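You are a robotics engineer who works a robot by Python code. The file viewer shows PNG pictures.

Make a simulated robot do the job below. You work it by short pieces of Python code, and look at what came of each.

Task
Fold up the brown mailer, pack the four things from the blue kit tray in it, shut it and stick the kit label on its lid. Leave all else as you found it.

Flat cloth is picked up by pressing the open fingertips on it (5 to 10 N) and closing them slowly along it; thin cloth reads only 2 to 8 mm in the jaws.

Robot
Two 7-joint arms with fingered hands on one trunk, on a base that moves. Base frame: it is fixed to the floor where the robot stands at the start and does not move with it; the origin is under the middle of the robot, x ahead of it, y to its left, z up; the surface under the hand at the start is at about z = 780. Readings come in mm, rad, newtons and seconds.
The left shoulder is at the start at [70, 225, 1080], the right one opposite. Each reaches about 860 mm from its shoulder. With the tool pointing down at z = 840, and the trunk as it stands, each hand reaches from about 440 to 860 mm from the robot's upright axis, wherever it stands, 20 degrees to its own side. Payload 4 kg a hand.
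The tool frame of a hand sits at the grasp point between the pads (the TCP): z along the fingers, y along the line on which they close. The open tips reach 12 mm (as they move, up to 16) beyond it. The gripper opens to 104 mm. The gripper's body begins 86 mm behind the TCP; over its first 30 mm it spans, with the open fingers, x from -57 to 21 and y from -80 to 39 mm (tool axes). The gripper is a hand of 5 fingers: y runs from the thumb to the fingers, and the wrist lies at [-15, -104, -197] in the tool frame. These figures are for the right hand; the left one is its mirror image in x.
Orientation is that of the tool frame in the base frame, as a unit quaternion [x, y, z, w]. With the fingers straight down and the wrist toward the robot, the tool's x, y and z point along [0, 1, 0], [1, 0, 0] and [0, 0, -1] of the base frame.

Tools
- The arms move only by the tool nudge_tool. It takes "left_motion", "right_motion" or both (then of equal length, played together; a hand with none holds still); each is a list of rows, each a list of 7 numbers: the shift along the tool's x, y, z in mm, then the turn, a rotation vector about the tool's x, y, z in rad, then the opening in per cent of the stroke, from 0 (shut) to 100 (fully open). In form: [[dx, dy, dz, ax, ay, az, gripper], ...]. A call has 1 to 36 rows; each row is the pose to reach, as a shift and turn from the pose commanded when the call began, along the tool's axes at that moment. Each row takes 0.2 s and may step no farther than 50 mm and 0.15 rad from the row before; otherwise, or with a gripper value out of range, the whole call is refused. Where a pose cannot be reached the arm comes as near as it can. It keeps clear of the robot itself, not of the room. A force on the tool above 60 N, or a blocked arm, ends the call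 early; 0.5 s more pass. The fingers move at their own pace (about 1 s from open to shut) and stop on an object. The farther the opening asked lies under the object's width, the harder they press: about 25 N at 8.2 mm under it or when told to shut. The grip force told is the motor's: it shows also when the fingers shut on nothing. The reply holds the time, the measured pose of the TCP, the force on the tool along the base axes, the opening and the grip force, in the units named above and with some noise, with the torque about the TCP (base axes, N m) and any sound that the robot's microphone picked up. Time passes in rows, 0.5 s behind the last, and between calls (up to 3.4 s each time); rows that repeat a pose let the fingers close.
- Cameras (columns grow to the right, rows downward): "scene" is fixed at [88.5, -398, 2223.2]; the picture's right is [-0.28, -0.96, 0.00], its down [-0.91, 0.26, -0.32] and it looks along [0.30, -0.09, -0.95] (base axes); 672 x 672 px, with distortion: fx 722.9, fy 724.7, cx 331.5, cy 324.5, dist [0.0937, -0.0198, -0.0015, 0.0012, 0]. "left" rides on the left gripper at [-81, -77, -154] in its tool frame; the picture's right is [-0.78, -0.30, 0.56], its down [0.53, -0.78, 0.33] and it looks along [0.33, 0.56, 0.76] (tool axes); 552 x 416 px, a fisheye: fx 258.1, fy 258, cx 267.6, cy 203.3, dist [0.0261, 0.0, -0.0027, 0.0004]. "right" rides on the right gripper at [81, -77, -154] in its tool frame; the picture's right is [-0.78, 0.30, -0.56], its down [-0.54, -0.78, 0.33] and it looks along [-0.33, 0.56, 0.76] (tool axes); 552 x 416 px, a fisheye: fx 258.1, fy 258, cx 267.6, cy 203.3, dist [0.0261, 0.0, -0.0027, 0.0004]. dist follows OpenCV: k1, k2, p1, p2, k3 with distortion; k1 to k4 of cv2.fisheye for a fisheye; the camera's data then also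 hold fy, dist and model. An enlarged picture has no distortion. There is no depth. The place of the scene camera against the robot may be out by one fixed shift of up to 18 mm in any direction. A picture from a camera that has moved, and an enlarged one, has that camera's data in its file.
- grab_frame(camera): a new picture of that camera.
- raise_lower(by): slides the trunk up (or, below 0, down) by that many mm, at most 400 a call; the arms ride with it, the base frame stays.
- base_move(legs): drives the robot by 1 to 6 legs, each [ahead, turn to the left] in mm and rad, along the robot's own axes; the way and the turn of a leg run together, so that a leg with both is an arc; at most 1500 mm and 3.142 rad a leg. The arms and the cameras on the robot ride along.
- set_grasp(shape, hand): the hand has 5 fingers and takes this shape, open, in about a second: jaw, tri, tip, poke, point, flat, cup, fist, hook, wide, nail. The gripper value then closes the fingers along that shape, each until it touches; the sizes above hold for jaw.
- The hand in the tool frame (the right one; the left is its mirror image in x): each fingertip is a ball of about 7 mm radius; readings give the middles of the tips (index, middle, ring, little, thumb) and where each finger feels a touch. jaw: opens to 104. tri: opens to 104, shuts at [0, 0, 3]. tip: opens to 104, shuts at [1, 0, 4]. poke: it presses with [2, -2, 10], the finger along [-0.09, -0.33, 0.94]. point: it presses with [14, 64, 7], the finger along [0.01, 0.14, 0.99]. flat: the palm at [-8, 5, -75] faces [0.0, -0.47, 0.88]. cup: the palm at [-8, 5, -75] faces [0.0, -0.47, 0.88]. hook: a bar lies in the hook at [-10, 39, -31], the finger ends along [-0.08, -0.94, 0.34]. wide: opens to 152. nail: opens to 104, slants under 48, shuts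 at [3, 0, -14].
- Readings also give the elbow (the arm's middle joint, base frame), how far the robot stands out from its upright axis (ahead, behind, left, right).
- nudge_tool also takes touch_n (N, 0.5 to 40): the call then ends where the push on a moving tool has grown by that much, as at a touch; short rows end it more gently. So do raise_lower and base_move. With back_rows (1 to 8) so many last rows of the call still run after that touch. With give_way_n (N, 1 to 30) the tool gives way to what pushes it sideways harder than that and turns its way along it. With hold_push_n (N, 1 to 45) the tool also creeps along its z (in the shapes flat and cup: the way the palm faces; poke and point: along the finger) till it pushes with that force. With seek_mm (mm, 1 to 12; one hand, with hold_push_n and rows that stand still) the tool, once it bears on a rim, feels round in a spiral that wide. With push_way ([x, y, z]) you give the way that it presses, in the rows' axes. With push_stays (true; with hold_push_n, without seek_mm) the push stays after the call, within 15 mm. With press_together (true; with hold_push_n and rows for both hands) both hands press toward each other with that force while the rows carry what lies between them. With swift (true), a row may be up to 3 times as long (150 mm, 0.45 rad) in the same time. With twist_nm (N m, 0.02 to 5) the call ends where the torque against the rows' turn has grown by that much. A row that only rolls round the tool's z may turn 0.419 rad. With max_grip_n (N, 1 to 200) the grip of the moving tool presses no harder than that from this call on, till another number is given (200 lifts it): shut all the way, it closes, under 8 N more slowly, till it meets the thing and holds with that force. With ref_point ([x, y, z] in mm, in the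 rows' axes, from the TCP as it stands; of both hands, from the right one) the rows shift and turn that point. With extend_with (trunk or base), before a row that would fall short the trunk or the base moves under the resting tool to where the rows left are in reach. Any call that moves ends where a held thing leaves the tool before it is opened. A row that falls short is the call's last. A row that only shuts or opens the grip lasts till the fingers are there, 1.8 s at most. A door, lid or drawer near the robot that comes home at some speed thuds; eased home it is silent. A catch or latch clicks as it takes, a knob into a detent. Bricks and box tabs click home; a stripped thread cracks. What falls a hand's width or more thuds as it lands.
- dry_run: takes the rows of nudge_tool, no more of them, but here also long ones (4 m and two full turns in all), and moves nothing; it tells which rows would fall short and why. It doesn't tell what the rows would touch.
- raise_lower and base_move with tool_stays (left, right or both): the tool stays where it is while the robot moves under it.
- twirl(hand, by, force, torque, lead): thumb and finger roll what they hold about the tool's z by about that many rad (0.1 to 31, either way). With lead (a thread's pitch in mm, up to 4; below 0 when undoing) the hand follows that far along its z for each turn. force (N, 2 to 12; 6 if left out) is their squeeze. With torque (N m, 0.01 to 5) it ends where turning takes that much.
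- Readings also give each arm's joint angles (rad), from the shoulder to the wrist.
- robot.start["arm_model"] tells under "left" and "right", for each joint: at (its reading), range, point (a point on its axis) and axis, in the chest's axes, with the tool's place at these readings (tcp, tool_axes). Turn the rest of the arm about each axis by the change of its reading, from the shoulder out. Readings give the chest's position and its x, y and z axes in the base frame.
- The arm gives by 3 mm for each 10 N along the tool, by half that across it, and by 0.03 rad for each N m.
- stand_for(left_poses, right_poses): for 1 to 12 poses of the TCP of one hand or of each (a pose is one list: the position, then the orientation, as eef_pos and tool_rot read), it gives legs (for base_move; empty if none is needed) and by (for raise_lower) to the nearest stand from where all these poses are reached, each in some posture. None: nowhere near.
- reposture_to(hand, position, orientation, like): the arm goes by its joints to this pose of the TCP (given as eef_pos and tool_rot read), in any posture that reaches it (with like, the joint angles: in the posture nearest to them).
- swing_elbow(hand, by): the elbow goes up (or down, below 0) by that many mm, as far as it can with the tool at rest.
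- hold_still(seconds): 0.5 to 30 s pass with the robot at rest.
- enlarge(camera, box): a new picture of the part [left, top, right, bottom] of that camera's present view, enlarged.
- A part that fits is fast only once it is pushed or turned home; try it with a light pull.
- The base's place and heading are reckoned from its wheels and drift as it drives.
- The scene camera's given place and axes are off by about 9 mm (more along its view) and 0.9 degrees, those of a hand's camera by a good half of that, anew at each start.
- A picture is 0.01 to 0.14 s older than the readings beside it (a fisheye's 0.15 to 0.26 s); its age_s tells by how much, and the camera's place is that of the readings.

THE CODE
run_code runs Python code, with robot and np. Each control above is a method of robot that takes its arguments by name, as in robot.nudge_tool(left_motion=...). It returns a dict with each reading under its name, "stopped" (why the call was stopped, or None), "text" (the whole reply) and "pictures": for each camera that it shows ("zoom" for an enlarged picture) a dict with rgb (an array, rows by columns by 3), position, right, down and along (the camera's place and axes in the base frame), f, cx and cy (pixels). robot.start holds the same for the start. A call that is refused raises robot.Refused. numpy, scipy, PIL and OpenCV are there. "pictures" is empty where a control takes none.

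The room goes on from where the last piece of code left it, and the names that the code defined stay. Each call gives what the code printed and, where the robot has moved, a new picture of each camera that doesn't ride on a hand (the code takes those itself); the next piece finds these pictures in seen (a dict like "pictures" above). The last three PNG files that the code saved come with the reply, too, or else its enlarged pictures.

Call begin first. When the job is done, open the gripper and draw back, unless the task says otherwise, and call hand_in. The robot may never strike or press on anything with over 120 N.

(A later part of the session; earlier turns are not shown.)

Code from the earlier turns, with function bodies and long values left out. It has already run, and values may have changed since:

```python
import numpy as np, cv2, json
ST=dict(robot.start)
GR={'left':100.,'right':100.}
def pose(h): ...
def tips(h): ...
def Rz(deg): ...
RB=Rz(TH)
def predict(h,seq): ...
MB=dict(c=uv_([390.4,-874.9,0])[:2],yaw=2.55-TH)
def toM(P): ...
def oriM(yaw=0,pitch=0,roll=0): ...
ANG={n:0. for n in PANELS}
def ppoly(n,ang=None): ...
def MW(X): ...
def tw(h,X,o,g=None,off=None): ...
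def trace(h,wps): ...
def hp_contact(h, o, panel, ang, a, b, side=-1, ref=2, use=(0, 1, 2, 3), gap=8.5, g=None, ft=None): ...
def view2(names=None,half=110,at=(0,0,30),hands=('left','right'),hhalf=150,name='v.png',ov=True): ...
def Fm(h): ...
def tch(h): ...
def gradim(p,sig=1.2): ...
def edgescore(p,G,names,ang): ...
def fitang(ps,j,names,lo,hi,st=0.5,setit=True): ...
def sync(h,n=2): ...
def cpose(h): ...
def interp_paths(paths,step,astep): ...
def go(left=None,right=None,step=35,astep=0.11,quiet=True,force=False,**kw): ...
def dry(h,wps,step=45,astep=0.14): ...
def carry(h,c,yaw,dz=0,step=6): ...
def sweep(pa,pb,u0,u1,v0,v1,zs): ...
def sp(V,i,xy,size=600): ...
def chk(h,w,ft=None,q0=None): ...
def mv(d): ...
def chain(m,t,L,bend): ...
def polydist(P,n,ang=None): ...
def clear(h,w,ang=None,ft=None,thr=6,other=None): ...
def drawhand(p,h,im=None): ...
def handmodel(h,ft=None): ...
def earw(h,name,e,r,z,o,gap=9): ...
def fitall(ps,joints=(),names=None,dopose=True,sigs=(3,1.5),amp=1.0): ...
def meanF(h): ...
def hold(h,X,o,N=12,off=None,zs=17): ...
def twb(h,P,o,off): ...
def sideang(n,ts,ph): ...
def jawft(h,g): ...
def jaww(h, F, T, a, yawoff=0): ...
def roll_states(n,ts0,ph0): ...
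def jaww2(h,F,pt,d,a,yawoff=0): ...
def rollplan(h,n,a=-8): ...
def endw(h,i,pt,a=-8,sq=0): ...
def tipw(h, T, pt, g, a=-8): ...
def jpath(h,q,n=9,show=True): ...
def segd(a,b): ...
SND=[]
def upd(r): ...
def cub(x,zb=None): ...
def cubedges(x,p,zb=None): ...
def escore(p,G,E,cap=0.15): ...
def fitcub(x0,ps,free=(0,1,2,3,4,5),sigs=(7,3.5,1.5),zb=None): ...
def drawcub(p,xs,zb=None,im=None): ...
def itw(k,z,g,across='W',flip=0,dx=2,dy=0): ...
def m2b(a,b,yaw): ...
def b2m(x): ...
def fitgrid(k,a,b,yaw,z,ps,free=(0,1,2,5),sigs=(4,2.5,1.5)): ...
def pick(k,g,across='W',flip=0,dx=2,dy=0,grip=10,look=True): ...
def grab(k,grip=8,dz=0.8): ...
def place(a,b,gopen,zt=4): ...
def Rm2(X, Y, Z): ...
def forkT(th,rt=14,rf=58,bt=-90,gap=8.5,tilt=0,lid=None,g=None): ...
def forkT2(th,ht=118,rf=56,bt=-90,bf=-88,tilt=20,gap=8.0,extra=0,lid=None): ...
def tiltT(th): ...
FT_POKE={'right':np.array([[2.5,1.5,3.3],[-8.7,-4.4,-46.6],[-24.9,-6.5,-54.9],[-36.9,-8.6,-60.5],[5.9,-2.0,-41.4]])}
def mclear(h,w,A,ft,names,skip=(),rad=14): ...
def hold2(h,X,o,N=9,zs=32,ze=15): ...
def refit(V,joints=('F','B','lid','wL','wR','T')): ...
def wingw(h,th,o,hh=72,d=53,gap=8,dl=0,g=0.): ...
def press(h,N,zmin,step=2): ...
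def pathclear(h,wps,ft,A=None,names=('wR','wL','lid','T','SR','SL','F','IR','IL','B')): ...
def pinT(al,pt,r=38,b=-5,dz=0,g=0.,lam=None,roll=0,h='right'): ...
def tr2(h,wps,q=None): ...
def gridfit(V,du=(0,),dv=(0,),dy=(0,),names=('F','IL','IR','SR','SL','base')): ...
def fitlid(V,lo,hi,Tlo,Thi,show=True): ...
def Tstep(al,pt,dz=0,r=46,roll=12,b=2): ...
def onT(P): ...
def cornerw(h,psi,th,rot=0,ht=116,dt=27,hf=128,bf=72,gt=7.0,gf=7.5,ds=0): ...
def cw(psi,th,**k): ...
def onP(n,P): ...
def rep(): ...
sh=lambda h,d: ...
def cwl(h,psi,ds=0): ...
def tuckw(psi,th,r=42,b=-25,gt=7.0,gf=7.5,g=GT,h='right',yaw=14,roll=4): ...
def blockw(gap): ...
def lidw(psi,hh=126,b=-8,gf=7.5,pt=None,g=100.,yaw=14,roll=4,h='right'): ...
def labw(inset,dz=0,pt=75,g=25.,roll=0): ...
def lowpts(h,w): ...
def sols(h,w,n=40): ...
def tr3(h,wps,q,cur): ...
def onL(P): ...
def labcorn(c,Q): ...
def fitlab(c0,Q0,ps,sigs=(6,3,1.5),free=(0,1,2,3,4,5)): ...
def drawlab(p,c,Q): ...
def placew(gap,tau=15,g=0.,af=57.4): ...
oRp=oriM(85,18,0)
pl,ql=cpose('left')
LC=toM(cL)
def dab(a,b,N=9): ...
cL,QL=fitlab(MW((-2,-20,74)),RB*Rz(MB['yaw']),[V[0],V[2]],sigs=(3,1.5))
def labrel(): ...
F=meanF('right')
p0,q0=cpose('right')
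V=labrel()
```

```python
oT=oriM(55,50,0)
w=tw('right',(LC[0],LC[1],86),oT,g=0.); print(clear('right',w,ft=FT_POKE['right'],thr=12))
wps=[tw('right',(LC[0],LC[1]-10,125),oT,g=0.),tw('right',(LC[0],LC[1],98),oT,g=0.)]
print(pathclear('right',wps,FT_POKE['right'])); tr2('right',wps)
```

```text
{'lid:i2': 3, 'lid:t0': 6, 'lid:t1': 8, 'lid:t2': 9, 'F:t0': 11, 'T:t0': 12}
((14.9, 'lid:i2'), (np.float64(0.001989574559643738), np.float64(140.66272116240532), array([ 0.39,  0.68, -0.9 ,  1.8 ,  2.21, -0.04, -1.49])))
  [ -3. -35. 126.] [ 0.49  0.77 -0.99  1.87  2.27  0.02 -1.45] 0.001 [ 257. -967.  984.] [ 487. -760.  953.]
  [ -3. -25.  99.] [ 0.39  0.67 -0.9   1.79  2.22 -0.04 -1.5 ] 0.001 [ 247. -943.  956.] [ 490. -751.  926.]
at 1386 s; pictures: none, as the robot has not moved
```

```python
go(right=[tw('right',(20,-110,165),oRp,g=0.)],step=20)
upd(robot.set_grasp(shape='jaw',hand='right')); GR['right']=100.
ANG.update(lid=90.3)
PS=180-ANG['B']-ANG['lid']
wA=lidw(PS,hh=105,b=-24,pt=27,gf=40)[0]; wB=lidw(PS,hh=105,b=-24,pt=27,gf=13)[0]; wC=lidw(PS,hh=105,b=-24,pt=27,gf=2)[0]
print(clear('right',wC,ft=jawft('right',100),thr=12))
wps=[(MW((-70,-70,175)),oriM(45,20,0),100.),wA,wB]; c=pathclear('right',wps,None); print(c); tr2('right',wps)
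if c[0][0]>3 and c[1][1]>145:
    go(right=wps,step=18); r=go(right=[wC],step=1.5,touch_n=2.5)
    print(meanF('right'),tch('right'),toM(tips('right')).round())
    p0,q0=cpose('right'); p0=p0-[0,0,1.0]
    for d in (0,4,8,12):
        go(right=[(p0+mv([0,-d,0]),q0,100.)],step=1); print(d,meanF('right'),toM(tips('right'))[:2].round(1).tolist())
    p0,q0=cpose('right'); go(right=[(p0+[0,0,20],q0,100.)],step=4); go(right=[(MW((-70,-110,175)),oriM(50,20,0),100.)],step=18)
    V=labrel()
```

```text
{'lid:m2': -5, 'lid:i2': -3, 'lid:r2': -3}
((14.5, 'lid:m2'), (np.float64(0.001990659364910282), np.float64(216.6864264333555), array([ 0.77,  0.57, -1.62,  2.14, -0.37, -1.39,  1.58])))
  [-70. -70. 175.] [ 1.27  0.95 -1.61  2.32  0.41 -0.81  1.07] 0.0 [  324. -1013.  1138.] [ 433. -724. 1105.]
  [-85. -27.  92.] [ 0.82  0.57 -1.6   2.21 -0.31 -1.45  1.55] 0.0 [ 347. -920. 1004.] [ 376. -611.  999.]
  [-85. -27.  65.] [ 0.79  0.57 -1.63  2.14 -0.36 -1.4   1.59] 0.0 [ 340. -919.  996.] [ 377. -611.  972.]
STOPPED: stopped in row 8 (right hand): the force on the tool changed by as much as was asked; the commanded pose now l
[ 0.4 -0.1  1.9]  [-, [-12.9, 60.5, 10.1], -, -, -] [[ -36.   -9.   82.]
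 [ -29.  -26.   81.]
 [ -26.  -41.   81.]
 [ -34.  -61.   96.]
 [-137.  -42.   30.]]
0 [ 0.5 -0.   3.7] [[-35.5, -8.9, 82.5], [-28.9, -26.0, 80.5]]
4 [0.5 1.5 3.9] [[-37.1, -10.6, 83.1], [-31.3, -27.3, 80.8]]
8 [-0.5  2.2  5.4] [[-36.6, -14.8, 83.0], [-30.8, -31.5, 80.8]]
12 [-0.1  1.2  4.6] [[-36.4, -19.4, 83.9], [-30.6, -36.1, 81.6]]
pose [ 644.8 -565.4] -11.98 {}
label [ -1.1 -20.5  73.5] [-0.3 -2.   0.6]
at 1405 s; pictures: scene, v3.png
```

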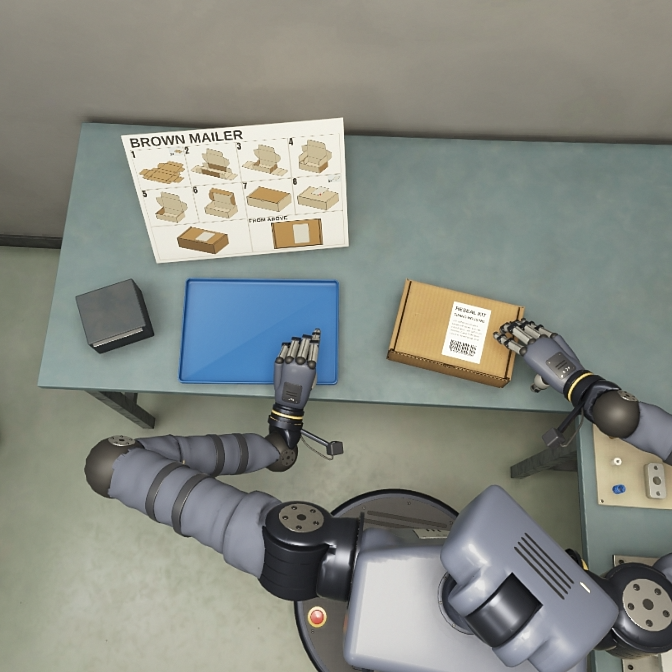

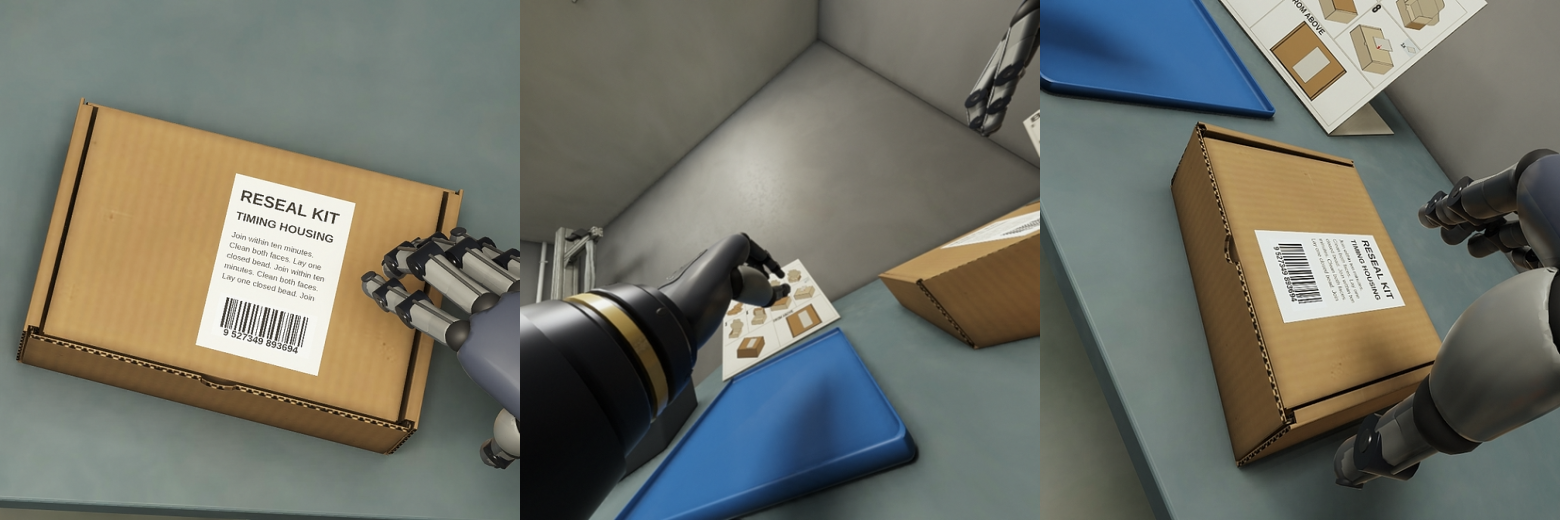

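```python
upd(robot.set_grasp(shape='point',hand='right')); GR['right']=0.
FTP=np.array(ST['right_fingertips']); print(FTP)
oT=oriM(16,58,0); off=FTP[0]
mkw=lambda a,b,z: tw('right',(a,b,z),oT,g=0.,off=off)
print(clear('right',mkw(-47,-22,81),ft=FTP,thr=14),lowpts('right',mkw(-47,-22,81)))
wps=[mkw(-70,-60,190),mkw(-47,-22,130),mkw(-47,-22,94)]; c=pathclear('right',wps,FTP); print(c); tr2('right',wps)
```

```text
[[ 13.5  62.4   1. ]
 [ -9.8  -7.7 -52.5]
 [-25.1 -10.2 -58.6]
 [-36.9 -10.6 -61.8]
 [ 18.9  31.5 -24.8]]
{'F:m0': -1, 'F:m1': -1, 'F:t2': 0, 'lid:i2': 0, 'F:r0': 1, 'F:r1': 1, 'lid:m0': 1, 'lid:m1': 1, 'T:m0': 1, 'T:m1': 1, 'T:t2': 1, 'lid:t2': 2, 'T:r0': 3, 'T:r1': 3, 'table:wrist': 3, 'lid:r0': 4, 'lid:r1': 4, 'F:i1': 7, 'F:l0': 7, 'F:l1': 7, 'lid:i1': 7, 'T:l0': 8, 'T:l1': 8, 'F:i2': 9, 'lid:l0': 9, 'lid:l1': 9, 'T:i1': 9, 'T:i2': 11, 'table:flange': 11, 'F:m2': 12, 'F:i0': 12} (37, np.str_('r1'))
((6.4, 'F:r0'), (np.float64(0.0005801987582872962), np.float64(125.50337927114799), array([ 0.42,  0.56, -1.54,  1.84, -1.3 , -1.27,  1.87])))
  [-99. -82. 138.] [ 0.43  0.75 -1.5   2.23 -1.2  -1.31  1.65] 0.0 [ 239. -957.  968.] [ 310. -656.  934.]
  [-76. -44.  78.] [ 0.43  0.59 -1.51  1.96 -1.24 -1.27  1.76] 0.0 [ 257. -915.  940.] [ 340. -624.  874.]
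  [-76. -44.  42.] [ 0.41  0.56 -1.54  1.84 -1.3  -1.27  1.87] 0.0 [ 254. -906.  933.] [ 340. -624.  838.]
at 1406 s; pictures: scene
```

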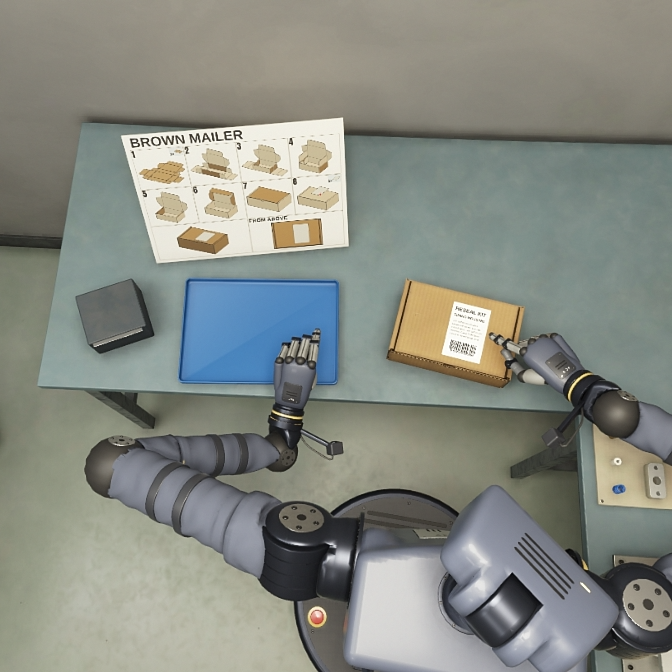

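```python
import inspect
print(GR, LC)
r=robot.grab_frame(camera='scene')
from PIL import Image
Image.fromarray(r['pictures']['scene']['rgb']).save('/tmp/s.png')
print(r['text'][:1500])
```

```text
{'left': 9.0, 'right': 0.0} [ -2.56 -20.42  72.96]
taken
at 1406 s; pictures: s.png
```

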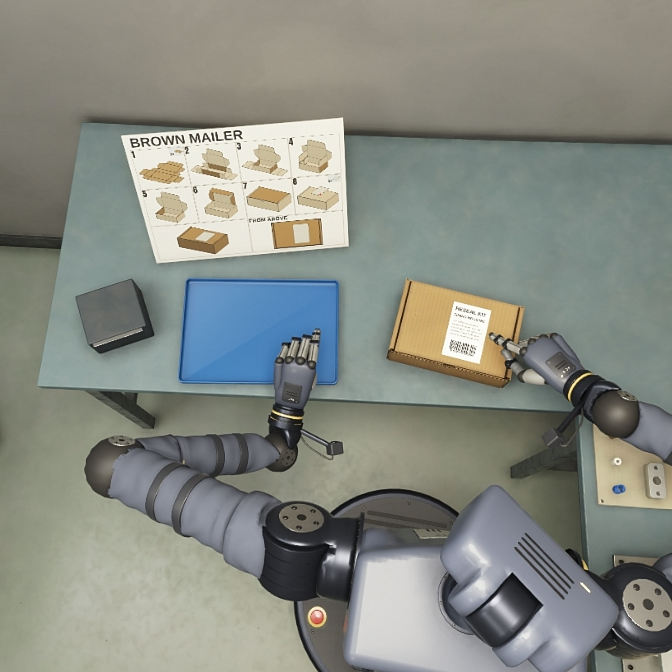

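```python
r=robot.enlarge(camera='scene',box=[120,110,360,270])
Image.fromarray(r['pictures']['zoom']['rgb']).save('/tmp/a.png')
r=robot.enlarge(camera='scene',box=[375,255,535,405])
Image.fromarray(r['pictures']['zoom']['rgb']).save('/tmp/b.png')
print(oRp.as_quat(), toM(pose('right')[0]), toM(pose('left')[0]))
```

```text
[0.3  0.94 0.15 0.05] [ -67.05 -109.55  178.2 ] [-109.97  259.03  158.4 ]
at 1406 s; pictures: a.png, b.png
```

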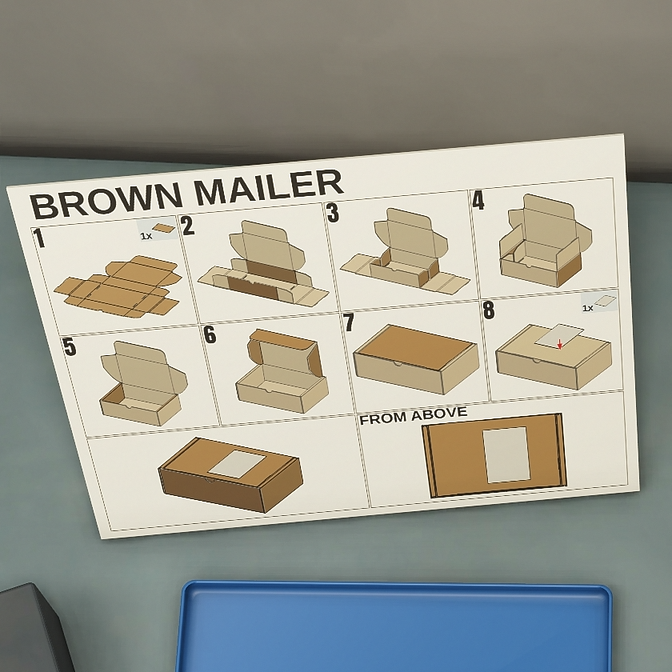

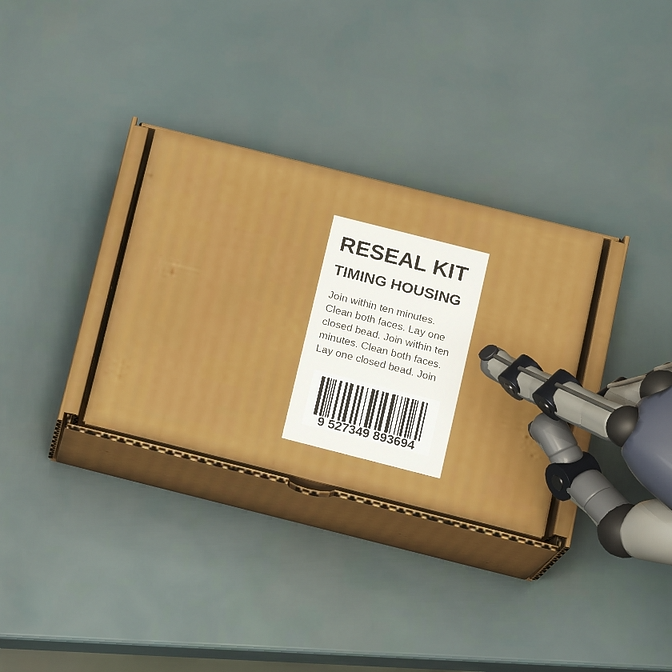

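```python
r=upd(robot.set_grasp(shape='poke',hand='right'))
print(r['stopped'], ST['right_shape'], GR)
sync() if 'sync' in globals() and len(inspect.signature(sync).parameters)==0 else None
GR['right']=0.
w=tw('right',(LC[0],LC[1],130),oRp,g=0.)
seq=interp_paths({'right':[w]},15,0.08)['right']
print(predict('right',seq)[:3])
print(clear('right',w))
```

```text
None poke {'left': 9.0, 'right': 0.0}
(np.float64(0.0014440713372045543), np.float64(203.54028180100767), array([ 1.91,  0.4 , -2.54,  1.63,  0.7 ,  0.42,  0.94]))
{}
at 1408 s; pictures: scene
```

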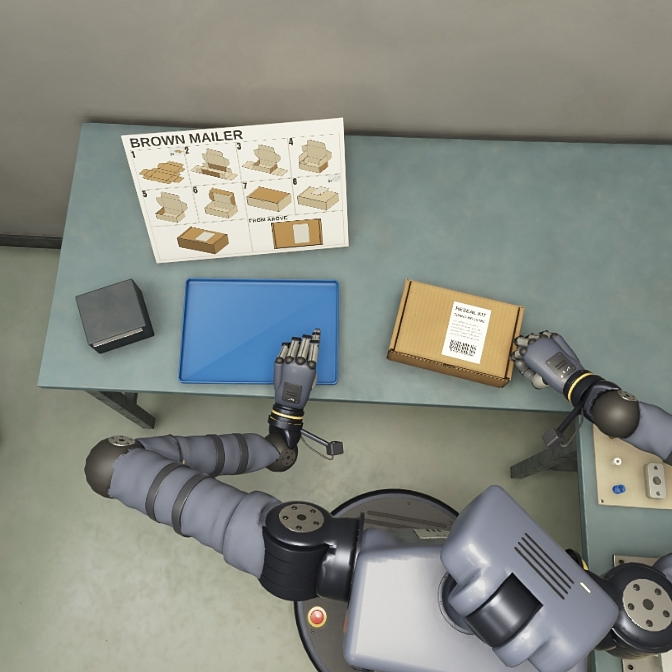

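```python
go(right=[tw('right',(LC[0],LC[1],130),oRp,g=0.)],step=20)
go(right=[tw('right',(LC[0],LC[1],95),oRp,g=0.)],step=15)
r=go(right=[tw('right',(LC[0],LC[1],76),oRp,g=0.)],step=2.5,touch_n=3)
for k in range(5):
    F=meanF('right'); z=toM(tips('right'))[0][2]
    print(F, round(z,1))
    if F[2]>12 or z<74: break
    p0,q0=cpose('right'); go(right=[(p0-[0,0,min(2.0,(13.5-F[2])*0.4)],q0,0.)],step=2)
upd(robot.hold_still(seconds=2))
print(meanF('right'), toM(tips('right'))[0].round(1))
p0,q0=cpose('right'); go(right=[(p0+[0,0,14],q0,0.)],step=5)
p0,q0=cpose('right'); go(right=[(p0+[0,0,70],q0,0.)],step=20)
print(toM(pose('right')[0]))
```

```text
STOPPED: stopped in row 8 (right hand): the force on the tool changed by as much as was asked; the commanded pose now l
[-0.1 -0.1  0.4] 81.7
[0.7 0.3 4. ] 81.5
[-0.3  0.1  7. ] 82.3
[ 1.4  0.2 11.3] 81.5
[-0.7  0.5 11.9] 80.6
[-0.8 -0.9 13.6] [ -2.  -19.5  82.1]
[  0.02 -22.03 161.5 ]
at 1423 s; pictures: scene
```

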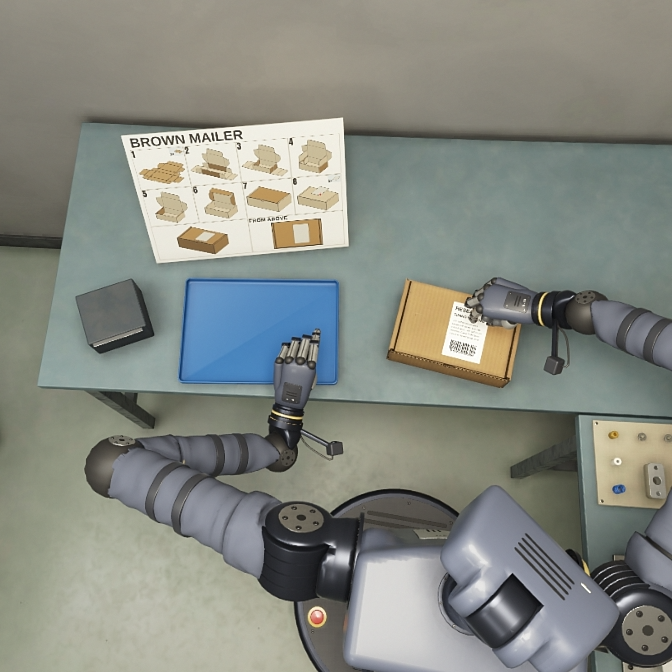

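```python
for X in [(-30,-210,170),(-30,-210,220),(-10,-230,220),(0,-240,230)]:
    w=(MW(X),oriM(70,12,0),0.)
    seq=interp_paths({'right':[w]},15,0.08)['right']
    print(X,predict('right',seq)[:3],clear('right',w))
p0,q0=cpose('left')
for d in [(0,0,50),(-30,0,60),(-50,0,80)]:
    w=(MW(toM(p0)+np.array(d)),q0,9.)
    seq=interp_paths({'left':[w]},15,0.08)['left']
    print(d,predict('left',seq)[:3])
```

```text
(-30, -210, 170) (np.float64(0.001859064164873046), np.float64(245.01278861279846), array([ 2.12,  1.05, -2.55,  1.94, -0.52,  0.36,  1.95])) {}
(-30, -210, 220) (np.float64(0.0018291294643831989), np.float64(245.4662361019533), array([ 2.27,  1.08, -2.55,  1.97, -0.62,  0.46,  2.12])) {}
(-10, -230, 220) (np.float64(0.001926321330899822), np.float64(245.772940855254), array([ 2.25,  1.07, -2.55,  1.87, -0.51,  0.52,  2.  ])) {}
(0, -240, 230) (np.float64(0.0018893163910672947), np.float64(247.12756200336713), array([ 2.27,  1.07, -2.55,  1.83, -0.48,  0.58,  1.97])) {}
(0, 0, 50) (np.float64(0.0012940440018343329), 1000000000.0, array([ 0.73,  1.33, -1.74,  2.27,  1.73,  1.39, -0.9 ]))
(-30, 0, 60) (np.float64(0.0007235024868181728), 1000000000.0, array([ 0.69,  1.4 , -1.77,  2.34,  1.67,  1.43, -0.91]))
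(-50, 0, 80) (np.float64(0.000787650355603), 1000000000.0, array([ 0.68,  1.47, -1.79,  2.43,  1.64,  1.44, -0.93]))
at 1423 s; pictures: none, as the robot has not moved
```

```python
go(right=[(MW((-10,-230,220)),oriM(70,12,0),0.)],step=25)
p0,q0=cpose('left')
go(left=[(MW(toM(p0)+np.array((-30,0,60))),q0,9.)],step=20)
for h in ('right','left'):
    r=upd(robot.set_grasp(shape='jaw',hand=h)); GR[h]=100.; print(h,r['stopped'])
r=upd(robot.hold_still(seconds=8))
print(r['text'][:2600])
r=robot.enlarge(camera='scene',box=[375,255,535,405])
Image.fromarray(r['pictures']['zoom']['rgb']).save('/tmp/b.png')
Image.fromarray(robot.start['pictures']['scene']['rgb']).save('/tmp/start.png')
```

```text
right None
left None
time_s: 1437.0
left_eef_pos: [442.1, -446.2, 998.7]
left_tool_rot: [0.703, 0.403, 0.291, 0.508]
left_contact_force: [0.7, -0.4, 0.1]
left_mean force: [-0.07, -0.07, -0.02]
left_torque: [0.03, 0.02, 0.0]
left_opening: 97.8
left_gripper_force: 0.0
left_shape: jaw
left_fingertips: [[-6.6, 59.3, 3.5], [10.5, 59.5, 3.3], [28.0, 59.3, -0.2], [43.0, 55.8, -18.1], [0.2, -60.2, 1.0]]
left_joint angles: [0.674, 1.403, -1.754, 2.344, 1.674, 1.428, -0.906]
left_elbow: [282.0, -67.2, 1140.9]
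right_eef_pos: [308.2, -933.7, 997.7]
right_tool_rot: [0.425, 0.899, 0.095, 0.043]
right_contact_force: [-0.6, -0.2, 0.6]
right_mean force: [-0.02, -0.06, -0.1]
right_torque: [-0.01, 0.01, 0.03]
right_opening: 102.8
right_gripper_force: 0.1
right_shape: jaw
right_fingertips: [[6.4, 56.0, 4.6], [-10.9, 59.0, 3.7], [-27.9, 59.4, -0.3], [-43.1, 58.1, -19.7], [0.0, -58.6, 2.0]]
right_joint angles: [2.264, 1.04, -2.58, 1.868, -0.45, 0.51, 1.953]
right_elbow: [-72.9, -1061.8, 1302.2]
trunk travel left (down, up): [-698.0, 242.0]
robot x, y, heading: [-53.0, -511.9, -0.438]
stands out: [578.0, 270.0, 615.0, 584.0]
chest position: [-52.1, -514.3, 1200.2]
chest axes: [[0.905, -0.4254, -0.0001], [0.4254, 0.905, 0.0], [0.0001, 0.0, 1.0]]
at 1437 s; pictures: scene, b.png, start.png
```

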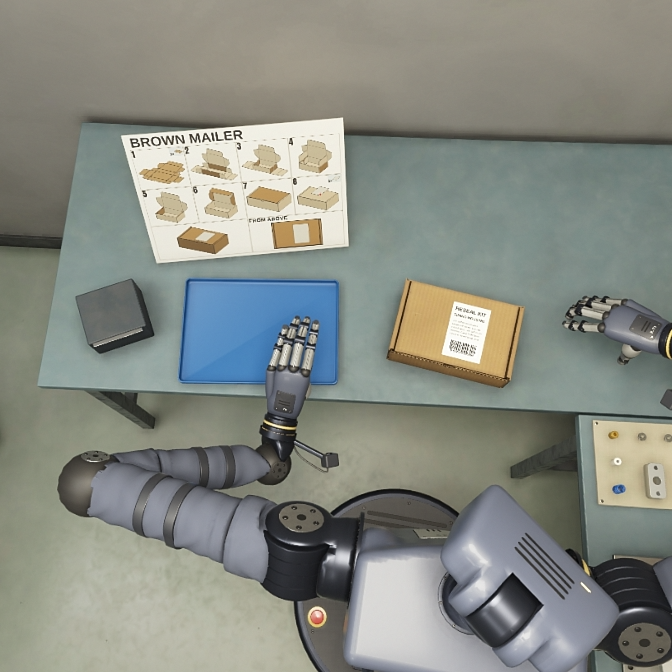

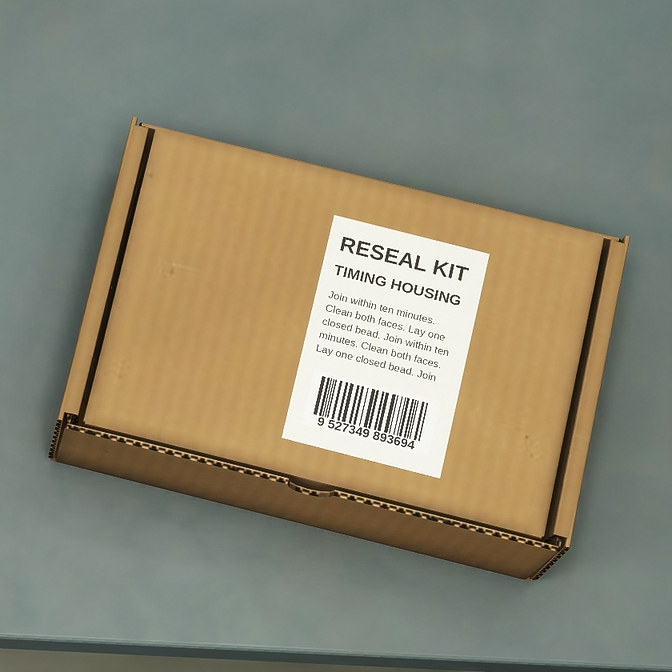

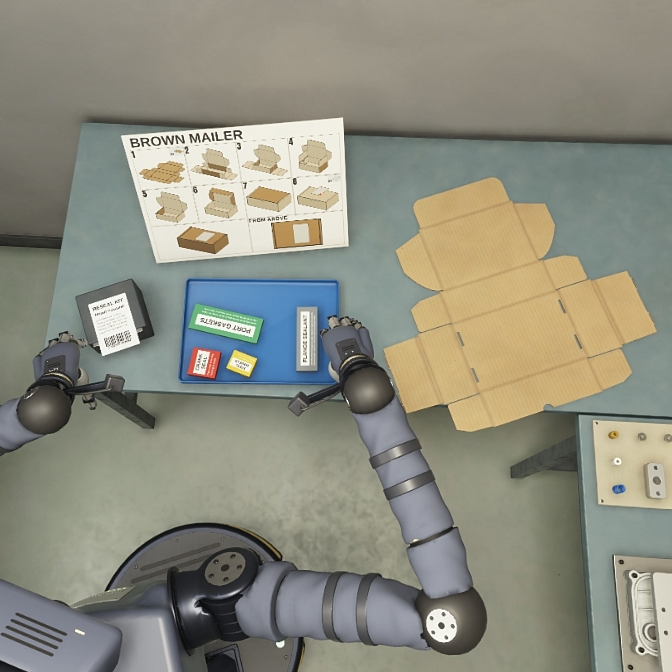

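Request:
hand_in()

```text
Handed in.
```

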